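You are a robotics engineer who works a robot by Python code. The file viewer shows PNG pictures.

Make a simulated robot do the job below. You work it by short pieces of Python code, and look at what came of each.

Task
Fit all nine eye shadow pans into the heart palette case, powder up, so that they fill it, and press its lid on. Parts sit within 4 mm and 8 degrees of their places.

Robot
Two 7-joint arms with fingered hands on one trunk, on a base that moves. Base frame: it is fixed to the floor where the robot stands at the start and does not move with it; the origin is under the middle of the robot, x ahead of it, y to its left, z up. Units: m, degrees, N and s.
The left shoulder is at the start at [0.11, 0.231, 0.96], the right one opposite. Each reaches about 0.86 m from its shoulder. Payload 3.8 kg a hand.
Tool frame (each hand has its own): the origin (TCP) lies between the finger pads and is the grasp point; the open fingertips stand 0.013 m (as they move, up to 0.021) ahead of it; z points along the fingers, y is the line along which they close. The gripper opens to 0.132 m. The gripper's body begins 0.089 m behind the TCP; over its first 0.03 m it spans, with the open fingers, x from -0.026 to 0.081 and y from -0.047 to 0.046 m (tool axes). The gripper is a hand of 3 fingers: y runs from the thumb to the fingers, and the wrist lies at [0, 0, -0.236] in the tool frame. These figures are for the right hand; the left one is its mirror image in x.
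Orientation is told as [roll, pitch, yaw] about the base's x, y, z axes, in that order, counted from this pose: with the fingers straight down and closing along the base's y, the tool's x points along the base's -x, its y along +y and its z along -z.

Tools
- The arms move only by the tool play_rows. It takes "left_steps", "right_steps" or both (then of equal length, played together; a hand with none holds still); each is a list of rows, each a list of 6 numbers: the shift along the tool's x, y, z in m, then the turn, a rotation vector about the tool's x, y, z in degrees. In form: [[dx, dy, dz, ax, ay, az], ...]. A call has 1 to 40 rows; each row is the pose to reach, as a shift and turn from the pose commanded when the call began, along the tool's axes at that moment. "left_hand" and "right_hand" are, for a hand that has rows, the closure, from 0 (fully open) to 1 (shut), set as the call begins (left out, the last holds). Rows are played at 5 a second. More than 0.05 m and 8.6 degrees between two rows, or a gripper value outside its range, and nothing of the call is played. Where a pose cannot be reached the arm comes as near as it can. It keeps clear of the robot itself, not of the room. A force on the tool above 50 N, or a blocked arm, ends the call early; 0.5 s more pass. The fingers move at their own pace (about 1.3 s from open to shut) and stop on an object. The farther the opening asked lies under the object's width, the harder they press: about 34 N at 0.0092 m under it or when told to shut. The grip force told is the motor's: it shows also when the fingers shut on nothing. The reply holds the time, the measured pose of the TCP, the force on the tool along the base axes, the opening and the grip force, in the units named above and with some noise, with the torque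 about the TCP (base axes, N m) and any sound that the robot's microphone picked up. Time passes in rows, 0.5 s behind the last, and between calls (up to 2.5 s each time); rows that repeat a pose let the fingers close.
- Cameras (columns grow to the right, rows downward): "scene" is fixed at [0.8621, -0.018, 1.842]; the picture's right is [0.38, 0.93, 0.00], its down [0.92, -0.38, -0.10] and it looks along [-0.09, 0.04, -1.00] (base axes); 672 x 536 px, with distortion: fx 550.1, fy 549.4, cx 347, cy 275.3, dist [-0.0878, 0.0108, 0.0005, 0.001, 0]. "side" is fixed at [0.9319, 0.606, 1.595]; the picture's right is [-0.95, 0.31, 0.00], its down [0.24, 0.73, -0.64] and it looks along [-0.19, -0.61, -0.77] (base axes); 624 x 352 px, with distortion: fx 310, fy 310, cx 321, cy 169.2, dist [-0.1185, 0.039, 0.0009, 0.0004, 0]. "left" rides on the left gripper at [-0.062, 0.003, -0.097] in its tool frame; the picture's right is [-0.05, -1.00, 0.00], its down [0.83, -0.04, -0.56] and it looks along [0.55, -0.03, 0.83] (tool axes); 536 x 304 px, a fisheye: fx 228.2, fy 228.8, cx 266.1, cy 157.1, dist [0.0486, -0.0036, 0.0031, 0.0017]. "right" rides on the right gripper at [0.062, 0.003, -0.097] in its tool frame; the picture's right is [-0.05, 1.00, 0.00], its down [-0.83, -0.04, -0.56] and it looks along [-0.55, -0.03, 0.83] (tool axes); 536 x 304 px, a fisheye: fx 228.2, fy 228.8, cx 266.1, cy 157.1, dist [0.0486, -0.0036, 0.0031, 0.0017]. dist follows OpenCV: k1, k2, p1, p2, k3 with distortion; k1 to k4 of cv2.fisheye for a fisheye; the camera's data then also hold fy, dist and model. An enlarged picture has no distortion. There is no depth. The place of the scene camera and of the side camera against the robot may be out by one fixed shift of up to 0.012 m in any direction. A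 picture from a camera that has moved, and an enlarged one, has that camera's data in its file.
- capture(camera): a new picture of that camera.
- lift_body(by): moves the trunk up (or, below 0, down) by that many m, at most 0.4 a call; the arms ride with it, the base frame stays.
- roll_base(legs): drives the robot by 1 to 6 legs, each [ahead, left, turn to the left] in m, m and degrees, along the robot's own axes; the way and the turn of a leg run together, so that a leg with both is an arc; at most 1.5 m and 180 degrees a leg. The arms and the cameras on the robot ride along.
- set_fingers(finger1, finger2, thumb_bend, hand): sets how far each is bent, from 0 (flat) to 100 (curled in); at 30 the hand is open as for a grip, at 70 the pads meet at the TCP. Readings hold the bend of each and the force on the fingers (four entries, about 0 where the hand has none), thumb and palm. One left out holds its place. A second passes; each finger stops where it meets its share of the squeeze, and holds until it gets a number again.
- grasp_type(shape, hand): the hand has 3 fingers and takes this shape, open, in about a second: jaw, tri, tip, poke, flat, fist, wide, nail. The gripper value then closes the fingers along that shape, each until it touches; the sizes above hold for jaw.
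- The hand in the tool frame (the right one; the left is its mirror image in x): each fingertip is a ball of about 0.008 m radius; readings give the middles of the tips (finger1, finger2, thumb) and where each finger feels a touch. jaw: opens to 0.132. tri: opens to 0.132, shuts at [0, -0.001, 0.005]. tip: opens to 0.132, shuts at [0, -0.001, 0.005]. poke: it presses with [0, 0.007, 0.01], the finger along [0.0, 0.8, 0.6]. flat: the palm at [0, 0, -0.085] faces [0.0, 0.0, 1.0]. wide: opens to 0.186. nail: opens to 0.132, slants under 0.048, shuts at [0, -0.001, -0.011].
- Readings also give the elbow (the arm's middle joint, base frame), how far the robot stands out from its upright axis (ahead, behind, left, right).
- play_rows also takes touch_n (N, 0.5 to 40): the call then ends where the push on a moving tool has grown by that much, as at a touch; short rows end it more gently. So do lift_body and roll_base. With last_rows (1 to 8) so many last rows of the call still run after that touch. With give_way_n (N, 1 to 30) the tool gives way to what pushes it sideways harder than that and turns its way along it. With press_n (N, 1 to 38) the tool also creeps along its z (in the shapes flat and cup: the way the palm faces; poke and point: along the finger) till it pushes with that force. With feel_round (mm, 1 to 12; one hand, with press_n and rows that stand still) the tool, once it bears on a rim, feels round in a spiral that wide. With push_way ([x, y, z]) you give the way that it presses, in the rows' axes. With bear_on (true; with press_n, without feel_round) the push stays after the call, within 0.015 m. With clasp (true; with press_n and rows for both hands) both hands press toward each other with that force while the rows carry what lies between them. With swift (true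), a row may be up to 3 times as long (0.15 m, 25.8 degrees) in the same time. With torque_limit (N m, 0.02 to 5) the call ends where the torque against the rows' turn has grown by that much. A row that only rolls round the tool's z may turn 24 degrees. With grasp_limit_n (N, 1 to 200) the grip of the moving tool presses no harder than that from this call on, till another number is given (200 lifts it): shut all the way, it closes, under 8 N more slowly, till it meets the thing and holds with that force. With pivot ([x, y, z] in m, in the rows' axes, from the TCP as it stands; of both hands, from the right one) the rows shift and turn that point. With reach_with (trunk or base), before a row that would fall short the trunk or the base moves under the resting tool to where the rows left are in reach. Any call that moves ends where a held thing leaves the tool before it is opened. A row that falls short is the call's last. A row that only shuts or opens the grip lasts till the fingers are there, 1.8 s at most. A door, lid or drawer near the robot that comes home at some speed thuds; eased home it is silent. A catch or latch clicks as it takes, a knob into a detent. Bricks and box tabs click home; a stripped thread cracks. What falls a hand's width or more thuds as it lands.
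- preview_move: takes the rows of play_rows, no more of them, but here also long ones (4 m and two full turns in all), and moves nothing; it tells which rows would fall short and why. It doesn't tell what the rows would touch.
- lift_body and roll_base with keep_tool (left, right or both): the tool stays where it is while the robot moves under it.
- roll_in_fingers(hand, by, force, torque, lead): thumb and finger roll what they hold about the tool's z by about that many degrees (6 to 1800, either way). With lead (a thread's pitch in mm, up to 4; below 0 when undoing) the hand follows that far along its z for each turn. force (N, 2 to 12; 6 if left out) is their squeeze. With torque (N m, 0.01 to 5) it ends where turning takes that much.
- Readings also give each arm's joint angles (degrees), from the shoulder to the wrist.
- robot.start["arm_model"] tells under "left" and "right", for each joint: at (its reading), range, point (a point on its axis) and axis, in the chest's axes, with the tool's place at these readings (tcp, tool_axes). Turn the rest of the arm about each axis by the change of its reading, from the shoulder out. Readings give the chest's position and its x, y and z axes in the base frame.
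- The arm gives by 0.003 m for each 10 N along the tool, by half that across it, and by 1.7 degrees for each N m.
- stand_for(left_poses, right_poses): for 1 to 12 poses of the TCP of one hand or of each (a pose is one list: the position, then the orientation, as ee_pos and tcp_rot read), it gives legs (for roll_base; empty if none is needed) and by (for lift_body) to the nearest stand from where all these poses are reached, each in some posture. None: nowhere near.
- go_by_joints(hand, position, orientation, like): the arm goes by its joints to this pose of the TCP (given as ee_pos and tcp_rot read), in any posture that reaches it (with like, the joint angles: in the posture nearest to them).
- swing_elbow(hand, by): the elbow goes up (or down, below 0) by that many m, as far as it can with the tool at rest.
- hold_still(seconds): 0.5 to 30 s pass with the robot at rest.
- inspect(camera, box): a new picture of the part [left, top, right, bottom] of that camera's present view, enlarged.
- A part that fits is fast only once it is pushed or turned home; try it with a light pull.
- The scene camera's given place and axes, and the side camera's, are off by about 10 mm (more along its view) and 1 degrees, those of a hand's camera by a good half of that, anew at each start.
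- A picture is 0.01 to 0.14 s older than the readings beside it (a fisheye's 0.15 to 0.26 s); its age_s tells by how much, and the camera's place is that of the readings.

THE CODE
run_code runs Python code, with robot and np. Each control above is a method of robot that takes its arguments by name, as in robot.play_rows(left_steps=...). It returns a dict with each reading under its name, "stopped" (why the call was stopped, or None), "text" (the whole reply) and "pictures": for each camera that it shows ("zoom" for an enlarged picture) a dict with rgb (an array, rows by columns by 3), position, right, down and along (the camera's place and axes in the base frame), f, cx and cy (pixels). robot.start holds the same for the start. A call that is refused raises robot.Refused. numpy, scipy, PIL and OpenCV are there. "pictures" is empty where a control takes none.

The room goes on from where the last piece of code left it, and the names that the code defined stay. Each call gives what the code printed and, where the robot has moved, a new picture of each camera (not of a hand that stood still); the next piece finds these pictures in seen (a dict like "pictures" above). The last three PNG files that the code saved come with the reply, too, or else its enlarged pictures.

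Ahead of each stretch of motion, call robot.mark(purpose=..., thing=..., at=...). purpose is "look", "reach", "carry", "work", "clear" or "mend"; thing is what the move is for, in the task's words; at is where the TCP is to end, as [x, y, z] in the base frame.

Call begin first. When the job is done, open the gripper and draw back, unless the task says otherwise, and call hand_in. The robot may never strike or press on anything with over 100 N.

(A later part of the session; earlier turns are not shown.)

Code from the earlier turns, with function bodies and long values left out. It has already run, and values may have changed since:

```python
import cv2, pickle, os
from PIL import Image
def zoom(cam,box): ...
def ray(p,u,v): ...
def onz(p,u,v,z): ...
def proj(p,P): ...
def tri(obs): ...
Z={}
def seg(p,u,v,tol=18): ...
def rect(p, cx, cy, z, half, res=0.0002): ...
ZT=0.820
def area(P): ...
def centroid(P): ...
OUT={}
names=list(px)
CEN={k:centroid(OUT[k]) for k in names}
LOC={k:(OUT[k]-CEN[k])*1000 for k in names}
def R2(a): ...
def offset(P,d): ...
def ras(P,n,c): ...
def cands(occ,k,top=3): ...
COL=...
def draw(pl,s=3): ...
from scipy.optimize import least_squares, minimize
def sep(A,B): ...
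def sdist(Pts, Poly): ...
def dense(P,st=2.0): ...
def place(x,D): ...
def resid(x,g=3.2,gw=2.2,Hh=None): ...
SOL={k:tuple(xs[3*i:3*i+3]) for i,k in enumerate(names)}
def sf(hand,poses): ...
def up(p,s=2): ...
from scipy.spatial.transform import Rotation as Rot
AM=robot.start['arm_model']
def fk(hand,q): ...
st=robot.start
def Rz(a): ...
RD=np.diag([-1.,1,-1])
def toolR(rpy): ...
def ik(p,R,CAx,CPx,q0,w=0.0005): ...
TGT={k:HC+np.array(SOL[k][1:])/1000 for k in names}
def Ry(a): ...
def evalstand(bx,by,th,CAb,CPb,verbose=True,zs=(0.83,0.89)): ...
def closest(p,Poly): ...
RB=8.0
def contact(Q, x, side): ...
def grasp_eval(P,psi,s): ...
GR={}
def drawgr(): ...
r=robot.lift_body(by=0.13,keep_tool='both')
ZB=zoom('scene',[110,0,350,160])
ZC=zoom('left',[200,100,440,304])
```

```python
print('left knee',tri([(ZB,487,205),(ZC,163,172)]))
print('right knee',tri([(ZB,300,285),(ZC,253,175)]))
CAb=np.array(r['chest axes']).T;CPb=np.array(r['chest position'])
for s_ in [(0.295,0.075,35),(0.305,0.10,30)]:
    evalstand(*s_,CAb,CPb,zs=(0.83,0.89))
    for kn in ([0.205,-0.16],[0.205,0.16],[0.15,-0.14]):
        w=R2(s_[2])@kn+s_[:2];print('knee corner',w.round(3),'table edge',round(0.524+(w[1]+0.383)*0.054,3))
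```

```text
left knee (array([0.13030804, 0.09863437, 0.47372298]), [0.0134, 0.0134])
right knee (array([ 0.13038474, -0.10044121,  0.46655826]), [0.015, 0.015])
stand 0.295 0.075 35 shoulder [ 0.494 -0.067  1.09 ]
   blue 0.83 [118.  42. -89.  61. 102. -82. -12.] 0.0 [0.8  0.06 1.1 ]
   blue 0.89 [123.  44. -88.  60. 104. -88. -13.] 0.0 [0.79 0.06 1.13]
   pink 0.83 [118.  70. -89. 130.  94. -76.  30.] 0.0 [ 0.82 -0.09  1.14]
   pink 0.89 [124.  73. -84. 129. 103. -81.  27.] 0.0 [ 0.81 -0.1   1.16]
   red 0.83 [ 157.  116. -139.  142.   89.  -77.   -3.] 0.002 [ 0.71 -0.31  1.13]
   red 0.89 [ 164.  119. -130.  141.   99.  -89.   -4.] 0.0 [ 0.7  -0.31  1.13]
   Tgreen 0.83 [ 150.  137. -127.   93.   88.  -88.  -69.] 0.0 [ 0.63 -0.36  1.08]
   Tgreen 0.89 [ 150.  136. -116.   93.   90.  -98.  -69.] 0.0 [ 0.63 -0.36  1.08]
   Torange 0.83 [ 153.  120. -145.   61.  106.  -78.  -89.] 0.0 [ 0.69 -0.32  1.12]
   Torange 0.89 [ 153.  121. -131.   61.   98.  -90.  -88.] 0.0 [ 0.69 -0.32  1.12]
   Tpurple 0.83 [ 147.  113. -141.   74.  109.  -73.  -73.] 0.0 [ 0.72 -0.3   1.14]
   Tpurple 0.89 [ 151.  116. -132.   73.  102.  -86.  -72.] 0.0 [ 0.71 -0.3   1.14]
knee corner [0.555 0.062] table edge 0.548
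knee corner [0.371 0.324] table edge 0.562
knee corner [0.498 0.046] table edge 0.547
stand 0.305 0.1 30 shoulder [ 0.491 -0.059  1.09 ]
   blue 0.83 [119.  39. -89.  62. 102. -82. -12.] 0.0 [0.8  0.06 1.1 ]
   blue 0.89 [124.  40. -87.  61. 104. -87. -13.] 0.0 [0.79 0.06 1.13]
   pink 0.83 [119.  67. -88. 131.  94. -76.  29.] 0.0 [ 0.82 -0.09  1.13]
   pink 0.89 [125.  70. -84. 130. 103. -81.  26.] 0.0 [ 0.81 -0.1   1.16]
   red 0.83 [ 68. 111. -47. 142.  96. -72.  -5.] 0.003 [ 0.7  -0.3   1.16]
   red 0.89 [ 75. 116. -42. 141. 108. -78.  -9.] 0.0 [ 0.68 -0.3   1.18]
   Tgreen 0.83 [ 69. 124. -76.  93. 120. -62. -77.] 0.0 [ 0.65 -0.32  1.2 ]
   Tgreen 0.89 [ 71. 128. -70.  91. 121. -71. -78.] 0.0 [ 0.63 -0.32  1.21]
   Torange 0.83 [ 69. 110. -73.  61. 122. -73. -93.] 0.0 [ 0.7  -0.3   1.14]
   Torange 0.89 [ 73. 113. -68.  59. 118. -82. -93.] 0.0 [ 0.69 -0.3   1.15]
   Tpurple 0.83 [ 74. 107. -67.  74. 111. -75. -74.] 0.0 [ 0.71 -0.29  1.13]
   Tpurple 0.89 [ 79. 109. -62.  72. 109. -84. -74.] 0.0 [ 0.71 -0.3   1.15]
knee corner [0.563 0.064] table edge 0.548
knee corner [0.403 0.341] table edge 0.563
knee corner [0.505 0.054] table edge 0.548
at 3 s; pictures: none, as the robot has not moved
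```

```python
robot.mark(purpose='reach',thing='green eye shadow pan',at=[0.71,0.19,1.073])
r=robot.roll_base(legs=[[0.300,-0.003,35]]);print(r['text'])
```

```text
t: 13.3
left_ee_pos: [0.6171, 0.555, 1.0451]
left_tcp_rot: [0.0, 0.0, 33.8]
left_ft_force: [-0.7, 0.7, 0.1]
left_wrist_torque: [0.02, 0.01, 0.03]
left_opening: 0.1318
left_gripper_force: 0.1
left_shape: jaw
left_bend: [30.0, 30.0, 30.0]
left_finger forces: [0.0, 0.0, 0.1, 0.0, 0.1, 0.0]
left_fingertips: [[-0.0124, 0.0745, 0.0052], [0.0118, 0.0742, 0.0051], [0.0, -0.075, 0.0038]]
left_joint angles: [142.2, 67.9, -92.8, 84.8, -63.8, 97.5, -43.5]
left_elbow: [0.3249, 0.5924, 1.2327]
right_ee_pos: [0.708, 0.1791, 1.0747]
right_tcp_rot: [0.1, 0.1, 33.7]
right_ft_force: [-0.3, -0.5, 0.2]
right_wrist_torque: [0.02, -0.02, 0.03]
right_opening: 0.1317
right_gripper_force: 0.1
right_shape: jaw
right_bend: [30.0, 30.0, 30.0]
right_finger forces: [0.0, 0.0, 0.0, 0.1, 0.0, 0.0]
right_fingertips: [[0.0121, 0.0744, 0.0057], [-0.0122, 0.0737, 0.0043], [-0.0003, -0.0749, 0.0041]]
right_joint angles: [152.0, 74.4, -89.0, 110.8, 126.3, -96.7, -21.2]
right_elbow: [0.7517, -0.1103, 1.2558]
trunk travel left (down, up): [-0.368, 0.114]
robot x, y, heading: [0.2829, 0.0853, 33.5]
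stands out: [0.631, 0.28, 0.475, 0.49]
chest position: [0.3159, 0.1065, 1.067]
chest axes: [[0.7373, 0.4931, -0.4618], [-0.5559, 0.8312, 0.0], [0.3839, 0.2567, 0.887]]
stops so far: 1
stopped in leg 1: the robot was blocked (the scanner: something stands in the base's way); the commanded pose is now the measured one
at 13 s; pictures: scene, right, left, side
```

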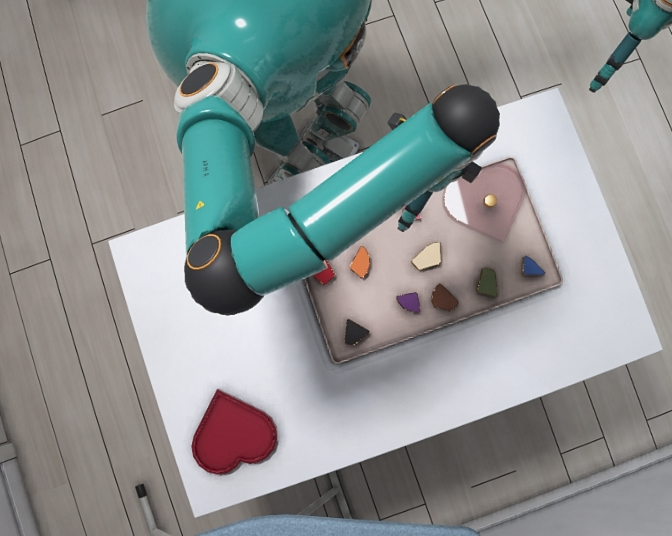

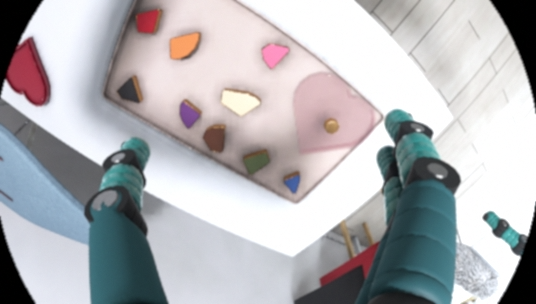

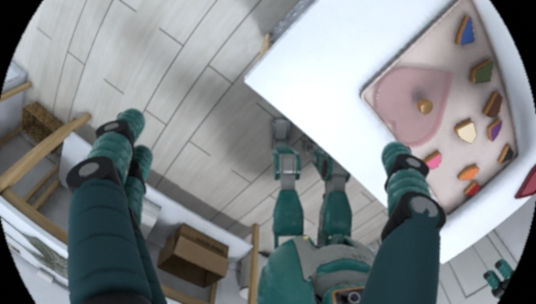

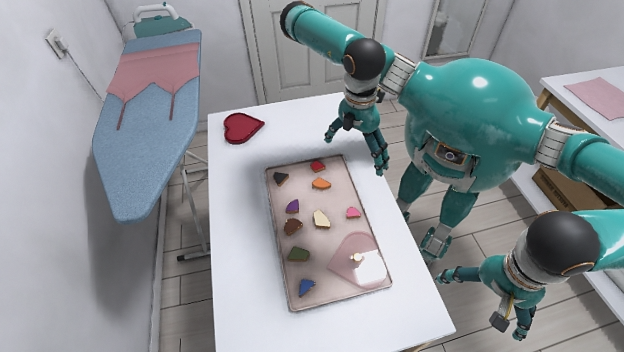

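```python
for i in range(3):
    rr=robot.inspect(camera='right',box=[170,70,280,180]);p=rr['pictures']['zoom']
    print(list(rr.keys()),p['position'],p['along'],p['right'],p['f'],p['cx'],p['cy'],p['rgb'].shape)
print(rr['text'])
Image.fromarray(p['rgb']).save('a.png')
rr=robot.capture(camera='right');print(rr['text'],{a:b for a,b in rr['pictures']['right'].items() if a!='rgb'})
print({a:b for a,b in seen['right'].items() if a!='rgb'})
p=zoom('right',[350,90,440,180]);Image.fromarray(p['rgb']).save('b.png');print(p['f'])
```

```text
['stopped', 'text', '4.45 times; it has an f, cx and cy of its own', 'pictures'] [0.6546 0.1477 1.1728] [ 0.4765  0.2858 -0.8314] [-0.5117  0.8592  0.0022] 1015.0 471.1 427.3 (536, 536, 3)
['stopped', 'text', '4.45 times; it has an f, cx and cy of its own', 'pictures'] [0.6546 0.1477 1.1728] [ 0.4765  0.2858 -0.8314] [-0.5117  0.8592  0.0022] 1015.0 471.1 427.3 (536, 536, 3)
['stopped', 'text', '4.45 times; it has an f, cx and cy of its own', 'pictures'] [0.6546 0.1477 1.1728] [ 0.4765  0.2858 -0.8314] [-0.5117  0.8592  0.0022] 1015.0 471.1 427.3 (536, 536, 3)
4.45 times; it has an f, cx and cy of its own
taken {'position': array([0.6546, 0.1477, 1.1728]), 'right': array([-0.5117,  0.8592,  0.0022]), 'down': array([0.715 , 0.4243, 0.5556]), 'along': array([ 0.4765,  0.2858, -0.8314]), 'f': 228.2, 'cx': 266.1, 'cy': 157.1, 'fy': 228.8, 'dist': array([ 0.0486, -0.0036,  0.0031,  0.0017]), 'model': 'fisheye', 'age_s': 0.244}
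{'position': array([0.6546, 0.1477, 1.1728]), 'right': array([-0.5117,  0.8592,  0.0022]), 'down': array([0.715 , 0.4243, 0.5556]), 'along': array([ 0.4765,  0.2858, -0.8314]), 'f': 228.2, 'cx': 266.1, 'cy': 157.1, 'fy': 228.8, 'dist': array([ 0.0486, -0.0036,  0.0031,  0.0017]), 'model': 'fisheye', 'age_s': 0.244}
951.3
at 13 s; pictures: a.png, b.png
```

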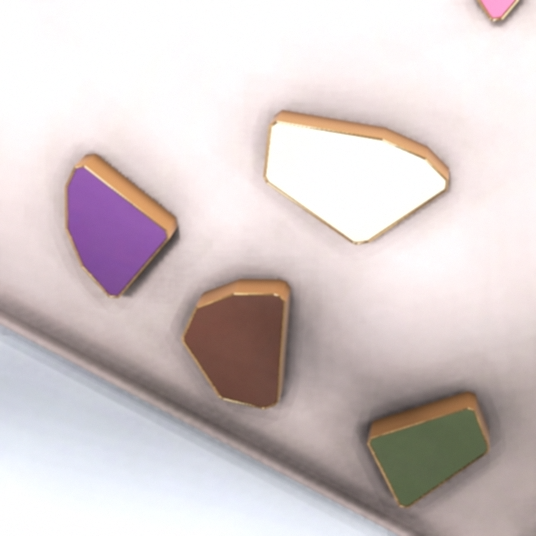

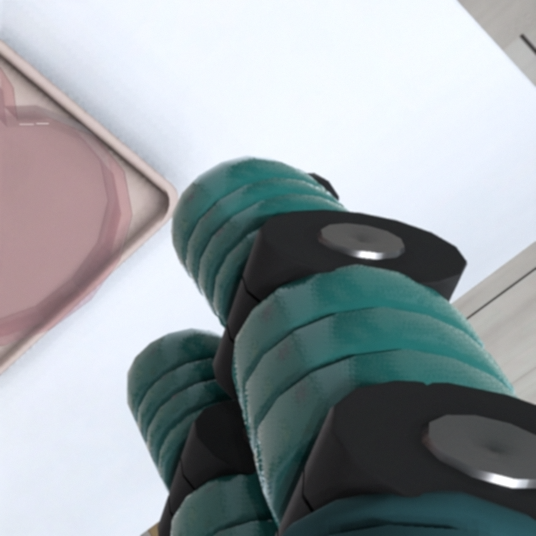

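```python
def lab_of(p):
    if 'lab' not in p: p['lab']=cv2.cvtColor((p['rgb']/255.).astype(np.float32),cv2.COLOR_RGB2LAB)
    return p['lab']
def samp(im,uv):
    uv=uv.astype(np.float32);sh=uv.shape[:-1]
    o=cv2.remap(im,uv[...,0].reshape(1,-1) if uv.ndim<3 else uv[...,0],uv[...,1].reshape(1,-1) if uv.ndim<3 else uv[...,1],cv2.INTER_LINEAR,borderMode=cv2.BORDER_CONSTANT,borderValue=(-500,-500,-500))
    return o.reshape(sh+(-1,))
def edge_pts(p,P3,w_mm=2.0,minlen=0.007,step=0.0015,ref=None,maxd=22):
    """P3: polygon of the powder (3D, CCW from above). returns {edge:array of px}"""
    L=lab_of(p);out={}
    c3=P3.mean(0);nz=np.cross(P3[len(P3)//3]-P3[0],P3[2*len(P3)//3]-P3[0]);nz/=np.linalg.norm(nz)
    if ref is None:
        ref=np.median(samp(L,proj(p,c3+0.35*(P3-c3))),0)
    for i in range(len(P3)):
        a,b=P3[i],P3[(i+1)%len(P3)];l=np.linalg.norm(b-a)
        if l<minlen:continue
        e=(b-a)/l;n=np.cross(e,nz)
        s=np.arange(0.0015,l-0.0014,step);t=np.arange(-w_mm-1.0,w_mm+1.0,0.05)/1000
        G=a+s[:,None,None]*e+t[None,:,None]*n
        uv=proj(p,G);pr=samp(L,uv);pts=[]
        sc=np.linalg.norm(uv[0,20]-uv[0,0])  # px per mm
        look=int(max(0.6,3.0/sc)/0.05)
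        for j in range(len(s)):
            q=pr[j]
            if q.min()<-200:continue
            c=np.median(q[:14],0)
            if np.linalg.norm((c-ref)*[0.6,1,1])>maxd:continue
            d=np.linalg.norm(q-c,axis=1)
            idx=np.nonzero(d[14:]>7)[0]
            if len(idx)==0:continue
            k0=idx[0]+14
            m=d[k0:k0+look].max();th=max(0.5*m,4)
            kk=np.nonzero(d[max(k0-12,1):]>th)[0][0]+max(k0-12,1)
            f=(th-d[kk-1])/(d[kk]-d[kk-1]+1e-9);f=np.clip(f,0,1)
            pts.append(uv[j,kk-1]*(1-f)+uv[j,kk]*f)
        if len(pts)>=3:out[i]=np.array(pts)
    return out
def fitline(Q):
    w=np.ones(len(Q))
    for _ in range(6):
        c=(Q*w[:,None]).sum(0)/w.sum();u,s,vt=np.linalg.svd((Q-c)*np.sqrt(w)[:,None]);d=(Q-c)@vt[1]
        sg=max(1.5*np.median(np.abs(d)),1e-9);w=1/(1+(d/(1.5*sg))**2)
    t=(Q-c)@vt[0]
    return c+np.outer([t.min()*0.8,t.max()*0.8],vt[0]),sg
def p3(P,z): return np.c_[P,np.full(len(P),z)]
def show(p,polys=(),pts=(),s=1):
    im=cv2.resize(p['rgb'],None,fx=s,fy=s,interpolation=cv2.INTER_CUBIC) if s!=1 else p['rgb'].copy()
    for P in polys:
        uv=(proj(p,P)+0.5)*s-0.5
        cv2.polylines(im,[np.round(uv*16).astype(np.int32)],True,(0,255,255),1,cv2.LINE_AA,shift=4)
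    for Q in pts:
        for q in Q: cv2.circle(im,tuple(np.round(((q+0.5)*s-0.5)*16).astype(int)),16,(0,255,0),-1,cv2.LINE_AA,shift=4)
    return im
def refit_poly(P,lines):
    # lines: {edge:(2x2 pts)} ; rebuild vertices
    n=len(P);Ls=[]
    for i in range(n):
        a,b=(lines[i] if i in lines else (P[i],P[(i+1)%n]))
        e=(b-a)/np.linalg.norm(b-a);nn=np.array([e[1],-e[0]]);Ls.append((nn,nn@a))
    return np.array([np.linalg.solve(np.array([Ls[i-1][0],Ls[i][0]]),[Ls[i-1][1],Ls[i][1]]) for i in range(n)])
POW={};tiles=[]
for k in names:
    P=offset(OUT[k],-0.0009)
    for it in range(2):
        E=edge_pts(Z[k],p3(P,ZT),w_mm=1.0,step=0.0007)
        P=refit_poly(P,{i:onz(Z[k],*fitline(Q)[0].T,ZT)[:,:2] for i,Q in E.items()})
    POW[k]=P
    print(k,[round(fitline(Q)[1],2) for Q in E.values()])
    im=show(Z[k],[p3(P,ZT)],s=2);tiles.append(im[538-210:538+230,672-220:672+220])
Image.fromarray(np.vstack([np.hstack(tiles[i*3:i*3+3]) for i in range(3)])).save('a.png')
```

```text
red [np.float64(0.18), np.float64(0.18), np.float64(0.26), np.float64(0.08)]
orange [np.float64(0.34), np.float64(0.06), np.float64(0.24), np.float64(0.33), np.float64(0.12), np.float64(0.04), np.float64(0.13)]
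black [np.float64(0.23), np.float64(0.14), np.float64(0.2), np.float64(0.18)]
purple [np.float64(0.04), np.float64(0.05), np.float64(0.05), np.float64(0.09), np.float64(0.08), np.float64(0.05)]
brown [np.float64(0.23), np.float64(0.12), np.float64(0.15), np.float64(0.52), np.float64(0.18), np.float64(0.56)]
cream [np.float64(0.43), np.float64(0.24), np.float64(0.13), np.float64(0.09), np.float64(0.14), np.float64(0.14)]
pink [np.float64(0.05), np.float64(0.1), np.float64(0.07), np.float64(0.1), np.float64(0.05)]
green [np.float64(0.33), np.float64(0.29), np.float64(0.13), np.float64(0.27)]
blue [np.float64(0.04), np.float64(0.04), np.float64(0.04), np.float64(0.08)]
at 13 s; pictures: a.png
```

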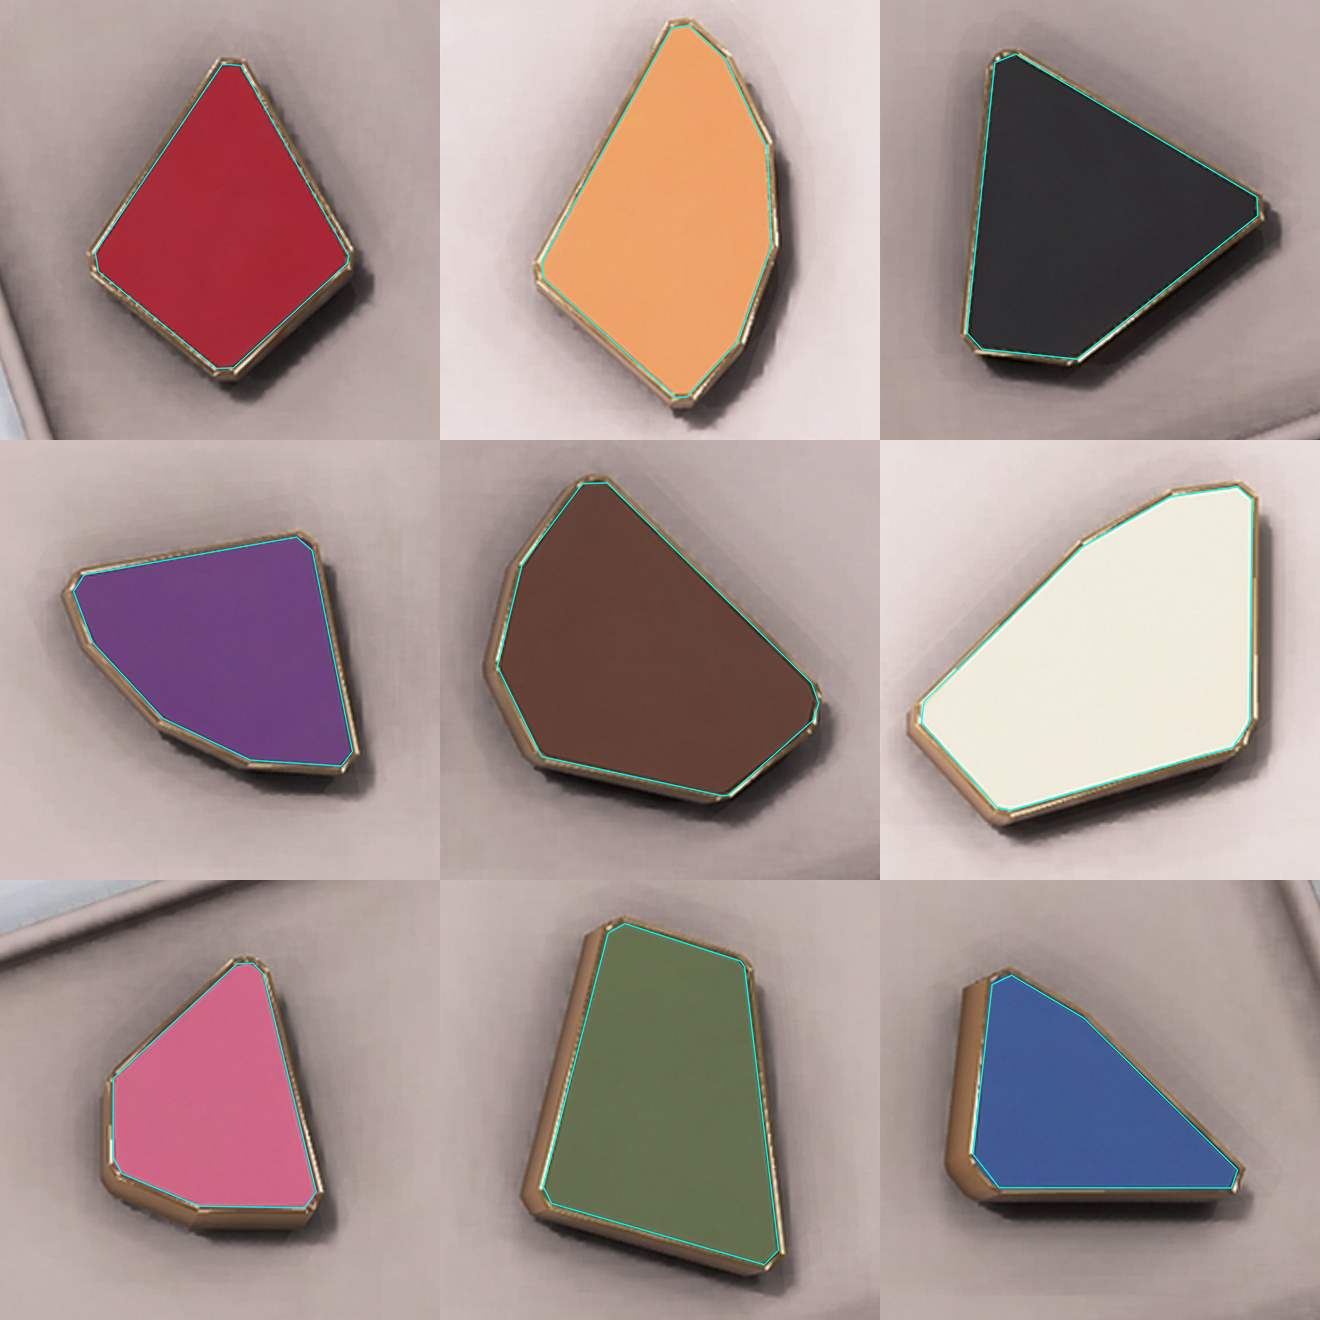

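```python
COR={'scene':np.zeros(6),'side':np.zeros(6),'right':np.zeros(6),'left':np.zeros(6)}
def corr(p,c,extra=None):
    Rc=np.array([p['right'],p['down'],p['along']]).T
    u,s,vt=np.linalg.svd(Rc);Rc=u@vt
    pos=p['position']+Rc@c[:3];Rn=Rc@Rot.from_rotvec(c[3:]).as_matrix()
    if extra is not None:
        pos=pos+extra[:3];Rn=Rot.from_rotvec(extra[3:]).as_matrix()@Rn
    q=dict(p);q['position']=pos;q['right'],q['down'],q['along']=Rn.T
    return q
def zc(cam,box):
    p=zoom(cam,[int(round(b)) for b in box]);p['cam']=cam;lab_of(p);return p
def cc_(p): return corr(p,COR[p['cam']])
SIZE={'scene':(672,536),'side':(624,352),'right':(536,304),'left':(536,304)}
def full(cam):
    p=robot.capture(camera=cam)['pictures'][cam];p['cam']=cam;return p
def zoom_at(cam,P3,fullp=None,margin=8,minsz=None):
    fp=fullp or full(cam);uv=proj(cc_(fp),P3).reshape(-1,2)
    W,Hh=SIZE[cam];lo=uv.min(0)-margin;hi=uv.max(0)+margin;c=(lo+hi)/2
    if not(5<c[0]<W-5 and 5<c[1]<Hh-5):return None
    asp={'scene':672/538,'side':624/350}.get(cam,1.0)
    h=max(hi[1]-lo[1],(hi[0]-lo[0])/asp,minsz or {'scene':90,'side':58}.get(cam,80));w=h*asp
    b=[max(0,c[0]-w/2),max(0,c[1]-h/2),min(W,c[0]+w/2),min(Hh,c[1]+h/2)]
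    return zc(cam,b)
PXS={k:proj(Z[k],p3(POW[k],ZT)) for k in names}
PXO={k:proj(Z[k],p3(OUT[k],ZT)) for k in names}
for k in names: Z[k]['cam']='scene'
ZP=0.820
def powder(k,c=None,z=None): return onz(corr(Z[k],COR['scene'] if c is None else c),*PXS[k].T,ZP if z is None else z)
def fit2d(q,P,w=2.0,iters=3,coarse=True):
    z=P[:,2].mean();P=P.copy()
    if coarse:
        c=np.r_[centroid(P[:,:2]),z];u,v=proj(q,c)
        m=seg(q,u,v,14);ys,xs=np.nonzero(m)
        cs=max(cv2.findContours(m.astype(np.uint8),cv2.RETR_EXTERNAL,cv2.CHAIN_APPROX_NONE)[0],key=len)[:,0]
        W=onz(q,cs[:,0],cs[:,1],z)[:,:2]
        if 0.7<abs(area(W))/area(P[:,:2])<1.25: P[:,:2]+=centroid(W)-c[:2]
    for it in range(iters):
        E=edge_pts(q,P,w_mm=w if it==0 else 1.2)
        if len(E)<2:return None,{}
        c=centroid(P[:,:2]);A=[];b=[]
        for i,Q in E.items():
            W=onz(q,*Q.T,z)[:,:2];a0=P[i,:2];e=P[(i+1)%len(P),:2]-a0;e/=np.linalg.norm(e);n=np.array([e[1],-e[0]])
            d=W-c;A.append(np.c_[np.tile(n,(len(W),1)),(-d[:,1]*n[0]+d[:,0]*n[1])/0.02,d@n/0.02]);b.append((W-a0)@n)
        A=np.vstack(A);b=np.concatenate(b);w_=np.ones(len(b))
        for _ in range(8):
            x=np.linalg.solve(A.T@(A*w_[:,None])+np.diag([.01,.01,.01,.5]),A.T@(b*w_));w_=1/(1+((b-A@x)/0.0003)**2)
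        P[:,:2]=c+x[:2]+(P[:,:2]-c)@R2(np.degrees(x[2]/0.02)).T*(1+x[3]/0.02)
    return P,E
OBS=[]  # (view id, pic, pan, edge, 2 px points)
def addobs(vid,p,k,coarse=True):
    q=cc_(p)
    try:P,E=fit2d(q,powder(k),coarse=coarse)
    except Exception as e: print(k,'fail',e);return None
    if P is None:return None
    meta={a:b for a,b in p.items() if a not in('rgb','lab')}
    for i,Q in E.items():
        l,sg=fitline(Q)
        if sg<0.8 and len(Q)>=4:OBS.append((vid,meta,k,i,l))
    return show(q,[P],E.values())
def tile(ims,n=3,sz=(400,400)):
    ims=[cv2.resize(i,sz,interpolation=cv2.INTER_AREA) for i in ims if i is not None]
    while len(ims)%n:ims.append(np.zeros((sz[1],sz[0],3),np.uint8))
    return np.vstack([np.hstack(ims[i:i+n]) for i in range(0,len(ims),n)])
def view(vid,cam,ks):
    fp=full(cam);ims=[]
    for k in ks:
        p=zoom_at(cam,powder(k),fp)
        if p is not None: ims.append(addobs(vid,p,k))
    return ims
Image.fromarray(tile(view('r0','right',names))).save('a.png')
Image.fromarray(tile(view('side','side',names),sz=(468,262))).save('b.png')
print(len(OBS))
```

```text
92
at 13 s; pictures: a.png, b.png
```

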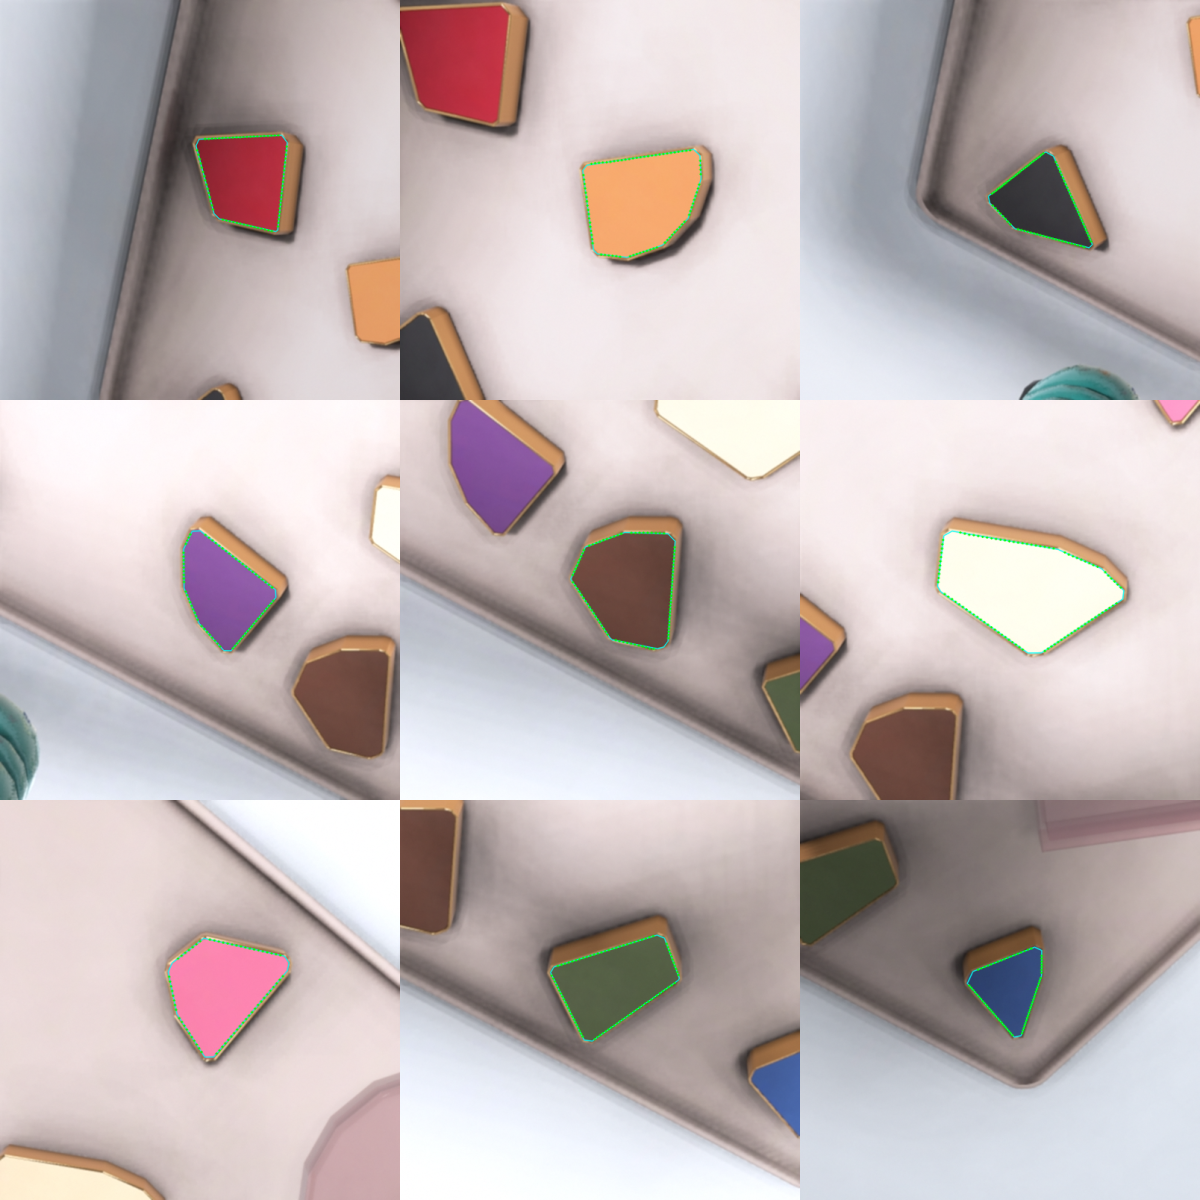

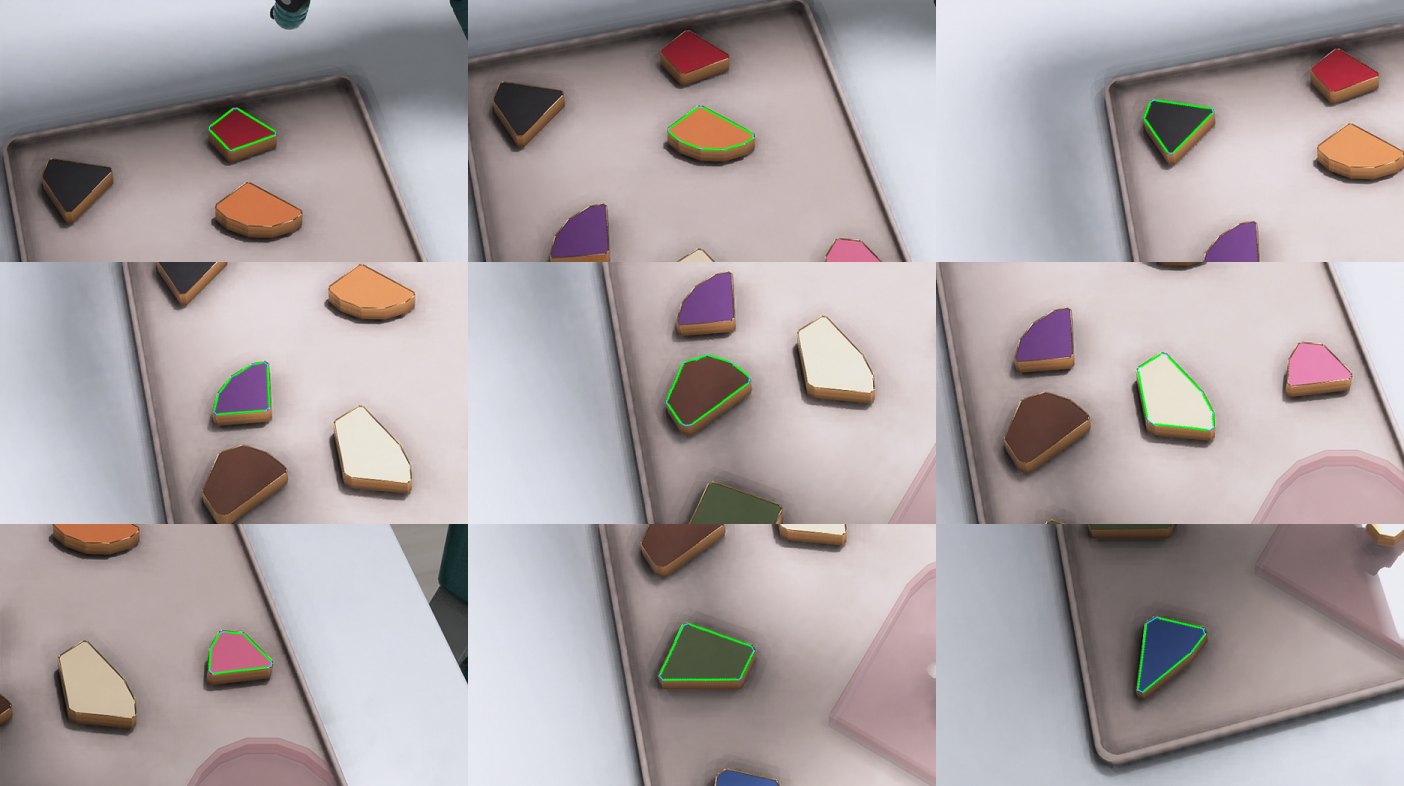

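```python
EXTRA=[]   # extra residual functions f(cors,zp)
def BA(verbose=True):
    global ZP,VX
    vids=sorted({o[0] for o in OBS if o[1]['cam']=='right'})
    groups={}
    for o in OBS: groups.setdefault((o[0],id(o[1])),[]).append(o)
    def unpack(x):
        c={'scene':x[0:6],'side':x[6:12],'right':x[12:18]}
        ex={v:x[19+7*i:19+7*i+7] for i,v in enumerate(vids)}
        return c,0.82+x[18],ex
    def f(x,det=False):
        c,z,ex=unpack(x);PW={k:powder(k,c['scene'],z) for k in names};r=[];D={}
        for (vid,_),os_ in groups.items():
            p=os_[0][1];cam=p['cam'];e=ex.get(vid)
            q=corr(p,c[cam],None if e is None else e[:6]);k=os_[0][2];P=PW[k];uv=proj(q,P);cu=uv.mean(0)
            mm=p['f']/np.linalg.norm(P.mean(0)-q['position'])/1000
            for o in os_:
                i=o[3];a=uv[i];b=uv[(i+1)%len(uv)];t=(b-a)/np.linalg.norm(b-a);n=np.array([t[1],-t[0]])
                if n@(a-cu)<0:n=-n
                d=(o[4]-a)@n/mm
                if e is not None:d=d-e[6]*1000
                r.append(d/0.15);D.setdefault(vid,[]).append(d)
        if det:return D
        r=np.concatenate(r);r=np.sign(r)*np.sqrt(2*(np.sqrt(1+r**2)-1))
        pr=[x[0:3]/0.012,x[3:6]/0.015,x[6:9]/0.012,x[9:12]/0.015,x[12:15]/0.005,x[15:18]/0.008,[x[18]/0.05]]
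        for v in vids: pr+= [ex[v][:3]/0.0002,ex[v][3:6]/0.0008,[ex[v][6]/0.0002]]
        for g in EXTRA: pr.append(g(c,z))
        return np.concatenate([r]+pr)
    x0=np.r_[COR['scene'],COR['side'],COR['right'],ZP-0.82,np.zeros(7*len(vids))]
    s=least_squares(f,x0,x_scale=0.001,max_nfev=30)
    c,z,ex=unpack(s.x);COR.update({k:v.copy() for k,v in c.items()});ZP=z;VX=ex
    sd=np.sqrt(np.diag(np.linalg.inv(s.jac.T@s.jac)))
    if verbose:
        for i,k in enumerate(c):print(k,(c[k][:3]*1000).round(1),np.degrees(c[k][3:]).round(2),'sd',(sd[6*i:6*i+3]*1000).round(1),np.degrees(sd[6*i+3:6*i+6]).round(2))
        print('ZP',round(z,4),round(sd[18],4))
        for v,d in f(s.x,True).items():print(v,len(d),'rms mm',np.sqrt(np.mean(np.concatenate(d)**2)).round(3), '' if v not in ex else ((ex[v][:3]*1000).round(2),np.degrees(ex[v][3:6]).round(2)))
BA()
def outer(k): return onz(corr(Z[k],COR['scene']),*PXO[k].T,ZP)
for k in names:print(k,centroid(outer(k)[:,:2]).round(4),CEN[k].round(4))
LAST=r
def meas(r=None):
    r=r or LAST;return np.array(r['right_ee_pos']),np.array(r['right_tcp_rot'])
CMD={'p':meas()[0],'R':toolR(meas()[1]),'yaw':meas()[1][2]}
def rows_for(poses):
    R0=CMD['R'];rows=[]
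    for p,R in poses:
        rows.append([*map(float,R0.T@(p-CMD['p'])),*map(float,Rot.from_matrix(R0.T@R).as_rotvec(degrees=True))])
    return rows
def brief(r):
    print('t',r['t'],'pos',r['right_ee_pos'],'rot',r['right_tcp_rot'],'F',r['right_ft_force'],'open',r['right_opening'],'grip',r['right_gripper_force'])
    print('  tips',r['right_fingertips'],'ff',r['right_finger forces'],'q',r['right_joint angles'],'stopped',r['stopped'])
    ex=[l for l in r['text'].split('\n') if not l.startswith(('t:','left_','right_','trunk','robot x','stands','chest')) or 'touch' in l or 'mean' in l]
    if ex:print('  ',ex)
print(r['text'].count('\n'))
```

```text
scene [ 4.4 -8.4  2.5] [ 0.23 -0.35  1.05] sd [4.9 5.2 8.6] [0.12 0.08 0.35]
side [ 5.4 -2.2 13.2] [0.09 0.01 0.21] sd [5.3 5.  8.1] [0.05 0.23 0.27]
right [-1.1  2.9 -0.3] [ 0.13 -0.26 -0.52] sd [4.3 4.7 4.4] [0.06 0.2  0.29]
ZP 0.8289 0.0078
r0 46 rms mm 0.104 (array([0., 0., 0.]), array([-0., -0.,  0.]))
side 46 rms mm 0.178 
red [ 0.7389 -0.015 ] [ 0.7508 -0.0186]
orange [0.7491 0.0548] [0.7599 0.0521]
black [ 0.8633 -0.0074] [ 0.8763 -0.0087]
purple [0.851  0.1085] [0.8618 0.1082]
brown [0.8708 0.1687] [0.8807 0.1696]
cream [0.7878 0.1741] [0.7967 0.1734]
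pink [0.695  0.1818] [0.7029 0.1795]
green [0.8762 0.2562] [0.8847 0.2583]
blue [0.882  0.3438] [0.8889 0.3473]
31
at 13 s; pictures: none, as the robot has not moved
```

```python
TILT=np.zeros(2)
def TR(yaw): return toolR([0,0,0]) if 0 else Rot.from_euler('xy',TILT,degrees=True).as_matrix()@Rz(yaw)@RD
def path(way,vmax=0.04,wmax=7.5,hold=0,ease=True):
    """way: list of (pos,yaw); smooth spline through them from the commanded pose"""
    P=np.array([CMD['p']]+[w[0] for w in way],float);Y=np.array([CMD['yaw']]+[w[1] for w in way],float)
    X=np.c_[P/vmax,Y/wmax]
    # polyline with rounded corners
    for _ in range(4):
        if len(X)>2:
            Q=[X[0]]
            for i in range(1,len(X)-1):
                a=X[i-1]-X[i];b=X[i+1]-X[i];la=np.linalg.norm(a);lb=np.linalg.norm(b);d=min(0.25*la,0.25*lb)
                Q+=[X[i]+a/max(la,1e-9)*d,X[i]+b/max(lb,1e-9)*d]
            X=np.array(Q+[X[-1]])
    d=np.diff(X,axis=0);sl=np.maximum(np.linalg.norm(d[:,:3],axis=1),np.abs(d[:,3]));s=np.r_[0,np.cumsum(sl+1e-9)];Lt=s[-1]
    n=int(np.ceil(Lt+(2 if ease else 0)-1e-6));n=max(n,1)
    v=np.ones(n)
    if ease and n>=4: v[0]=v[-1]=0.33;v[1]=v[-2]=0.7
    elif ease: v[-1]=0.5
    u=np.cumsum(v)/v.sum()*Lt
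    Xi=np.stack([np.interp(u,s,X[:,j]) for j in range(4)],1)
    out=[(x[:3]*vmax,x[3]*wmax) for x in Xi]
    return out+[out[-1]]*hold
def go(way,hand=None,vmax=0.04,wmax=7.5,hold=0,ease=True,preview=False,quiet=False,**kw):
    global LAST
    ps=path(way,vmax,wmax,hold,ease)
    if preview:
        rr=robot.preview_move(right_steps=rows_for([(p,TR(y)) for p,y in ps]));print(len(ps),rr['text']);return
    while ps:
        part,ps=ps[:40],ps[40:]
        a=dict(right_steps=rows_for([(p,TR(y)) for p,y in part]),**kw)
        if hand is not None:a['right_hand']=float(hand)
        LAST=robot.play_rows(**a)
        if LAST['stopped']:
            p,e=meas();y=e[2]+360*np.round((part[-1][1]-e[2])/360) if abs(part[-1][1]-CMD['yaw'])<170 else e[2]
            CMD.update(p=p,R=toolR(e),yaw=y);break
        CMD.update(p=part[-1][0].copy(),R=TR(part[-1][1]),yaw=part[-1][1])
    if not quiet:brief(LAST);print('  cmd',CMD['p'].round(4),round(CMD['yaw'],1))
    return LAST
g=centroid(outer('green')[:,:2])
way=[(np.r_[g,0.95],-28)]
go(way,preview=True)
robot.mark(purpose='reach',thing='green eye shadow pan',at=[*map(float,g),0.95])
go(way,hand=0.58,hold=1)
print(LAST['text'])
Image.fromarray(tile(view('r1','right',names))).save('a.png')
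```

```text
11 every row is in reach
right fingertips at the last pose, as now bent (base frame): [[0.901, 0.327, 0.945], [0.922, 0.316, 0.946], [0.842, 0.19, 0.946]]
t 15.9 pos [0.8766, 0.2559, 0.9501] rot [0.1, -0.1, -28.2] F [0.1, -0.4, -0.2] open 0.0554 grip 0.1
  tips [[0.0118, 0.0359, 0.0052], [-0.0126, 0.0355, 0.0057], [-0.0003, -0.0369, 0.0035]] ff [0.0, 0.0, 0.1, 0.1, 0.0, 0.0] q [137.1, 60.2, -102.7, 78.9, 115.6, -84.0, 14.5] stopped None
   ["right joints allow a turn about the tool's z of: [170.0, -190.0]", 'stops so far: 1']
  cmd [0.8762 0.2562 0.95  ] -28.0
t: 15.9
left_ee_pos: [0.617, 0.5551, 1.0451]
left_tcp_rot: [0.0, 0.0, 33.8]
left_ft_force: [0.3, 0.1, -0.3]
left_wrist_torque: [0.01, 0.0, 0.01]
left_opening: 0.1318
left_gripper_force: 0.1
left_shape: jaw
left_bend: [30.0, 30.0, 30.0]
left_finger forces: [0.0, 0.1, 0.1, 0.0, 0.0, 0.0]
left_fingertips: [[-0.0124, 0.0745, 0.0052], [0.0118, 0.0742, 0.0051], [0.0, -0.075, 0.0038]]
left_joint angles: [142.3, 67.9, -92.8, 84.7, -63.8, 97.5, -43.5]
left_elbow: [0.3284, 0.5936, 1.2288]
right_ee_pos: [0.8766, 0.2559, 0.9501]
right_tcp_rot: [0.1, -0.1, -28.2]
right_ft_force: [0.1, -0.4, -0.2]
right_wrist_torque: [0.0, 0.0, 0.01]
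right_opening: 0.0554
right_gripper_force: 0.1
right_shape: jaw
right_bend: [53.0, 53.0, 53.0]
right_finger forces: [0.0, 0.0, 0.1, 0.1, 0.0, 0.0]
right_fingertips: [[0.0118, 0.0359, 0.0052], [-0.0126, 0.0355, 0.0057], [-0.0003, -0.0369, 0.0035]]
right_joint angles: [137.1, 60.2, -102.7, 78.9, 115.6, -84.0, 14.5]
right_elbow: [0.7781, -0.026, 1.2052]
right joints allow a turn about the tool's z of: [170.0, -190.0]
trunk travel left (down, up): [-0.368, 0.114]
robot x, y, heading: [0.2829, 0.0853, 33.5]
stands out: [0.662, 0.28, 0.475, 0.447]
chest position: [0.316, 0.1066, 1.0666]
chest axes: [[0.7371, 0.4929, -0.4624], [-0.5559, 0.8313, 0.0], [0.3843, 0.2571, 0.8867]]
stops so far: 1
at 16 s; pictures: scene, right, side, a.png
```

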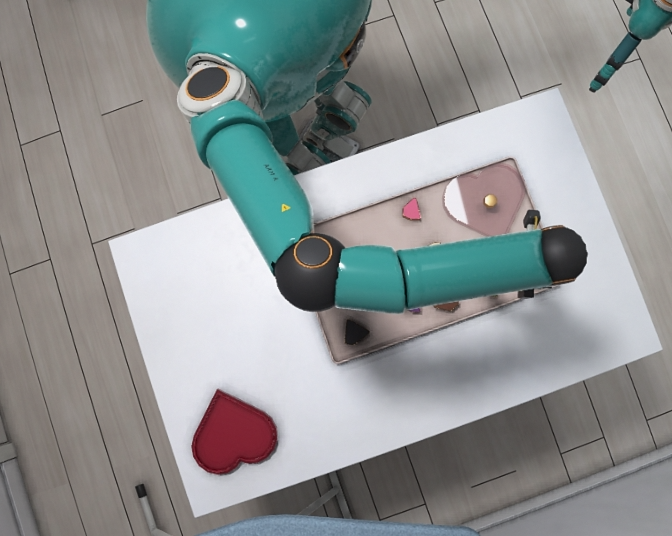

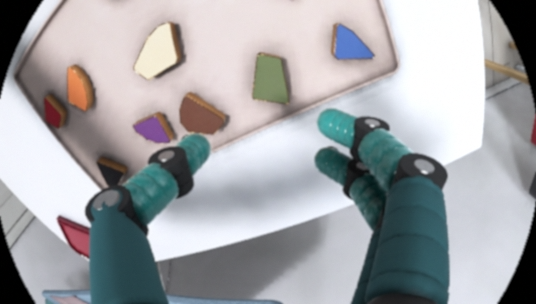

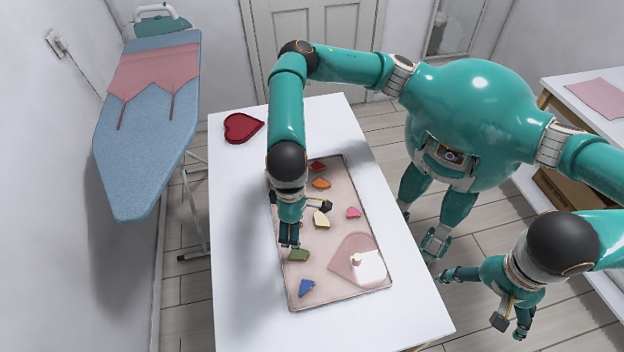

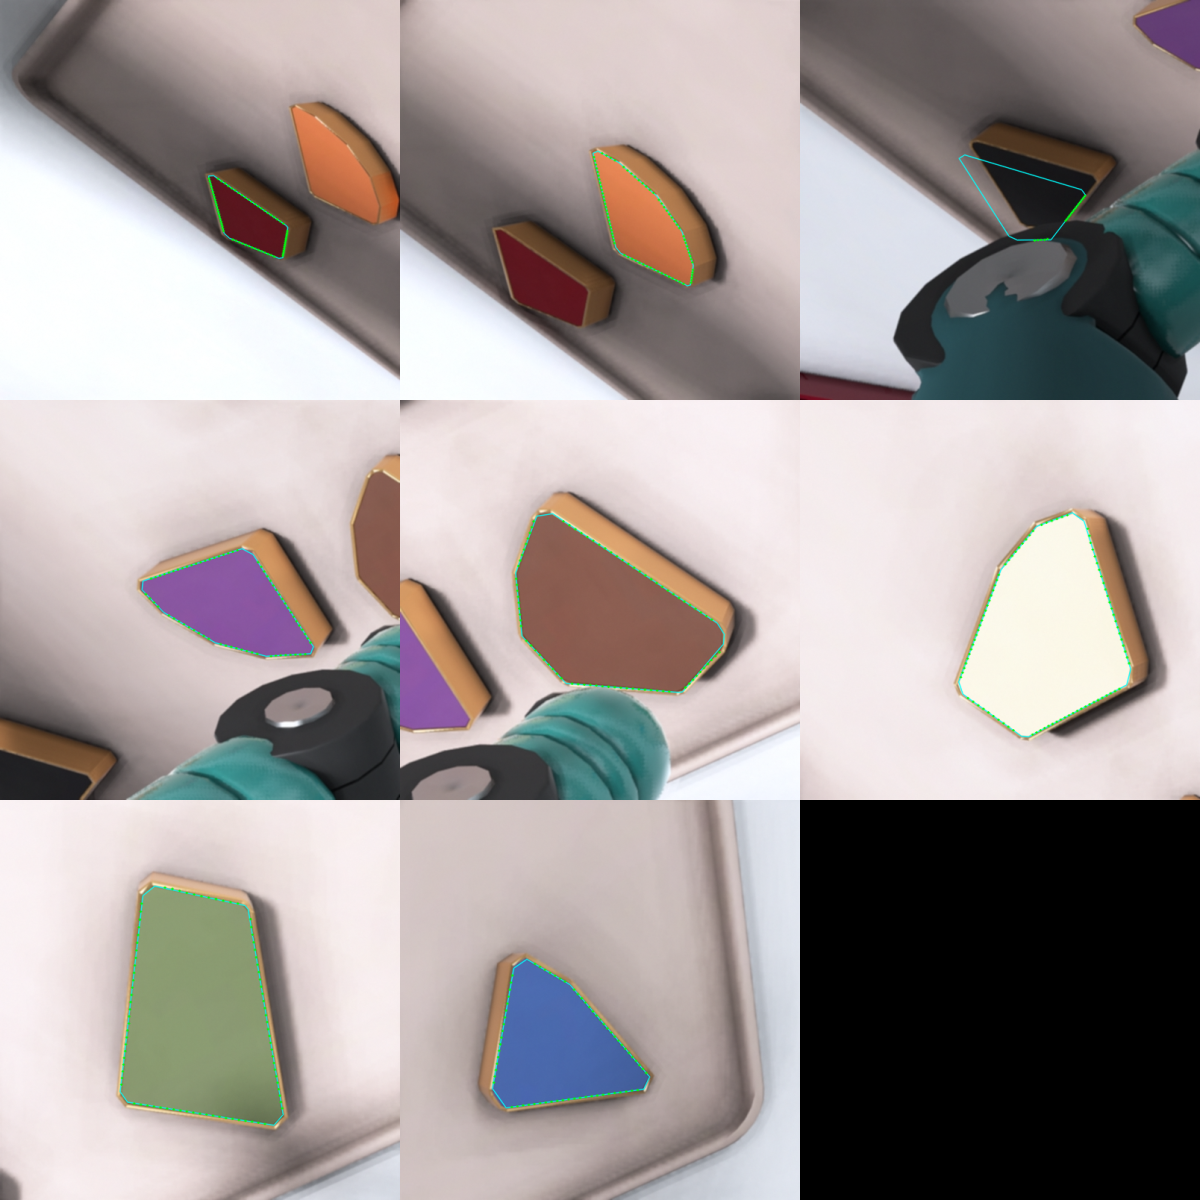

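```python
OBS[:]=[o for o in OBS if not(o[0]=='r1' and o[2]=='black')]
BA()
def tips_world(r=None):
    r=r or LAST;p,e=meas(r);return p+np.array(r['right_fingertips'])@toolR(e).T
def sphere_outline(q,c,rad=0.008):
    d=c-q['position'];D=np.linalg.norm(d);d/=D;a=np.cross(d,[0,0,1.]);a/=np.linalg.norm(a);b=np.cross(d,a)
    t=np.linspace(0,2*np.pi,48,endpoint=False);rr=rad*np.sqrt(1-(rad/D)**2)
    return c-d*rad**2/D+rr*(np.outer(np.cos(t),a)+np.outer(np.sin(t),b))
T=tips_world();fp=full('right');TP=[];ims=[]
for i in range(3):
    p=zoom_at('right',T[i:i+1],fp);TP.append(p);q=cc_(p);ims.append(show(q,[sphere_outline(q,T[i])]))
Image.fromarray(np.hstack(ims)).save('a.png')
p=zoom_at('side',T);q=cc_(p);TPS=p
Image.fromarray(show(q,[sphere_outline(q,t) for t in T],s=2)).save('b.png')
```

```text
scene [ 2.9 -8.5 -9.9] [ 0.17 -0.33  1.13] sd [1.2 2.1 4.5] [0.11 0.07 0.34]
side [5.4 4.1 0.1] [0.1  0.06 0.27] sd [3.2 2.9 3.7] [0.05 0.22 0.26]
right [ 1.8 -0.5  1.6] [ 0.08 -0.14 -0.54] sd [1.  2.6 3.6] [0.05 0.19 0.28]
ZP 0.817 0.0044
r0 46 rms mm 0.111 (array([-0.  , -0.  , -0.06]), array([-0.06,  0.01, -0.14]))
side 46 rms mm 0.182 
r1 37 rms mm 0.154 (array([ 0.01, -0.  ,  0.06]), array([ 0.02, -0.06,  0.15]))
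at 16 s; pictures: a.png, b.png
```

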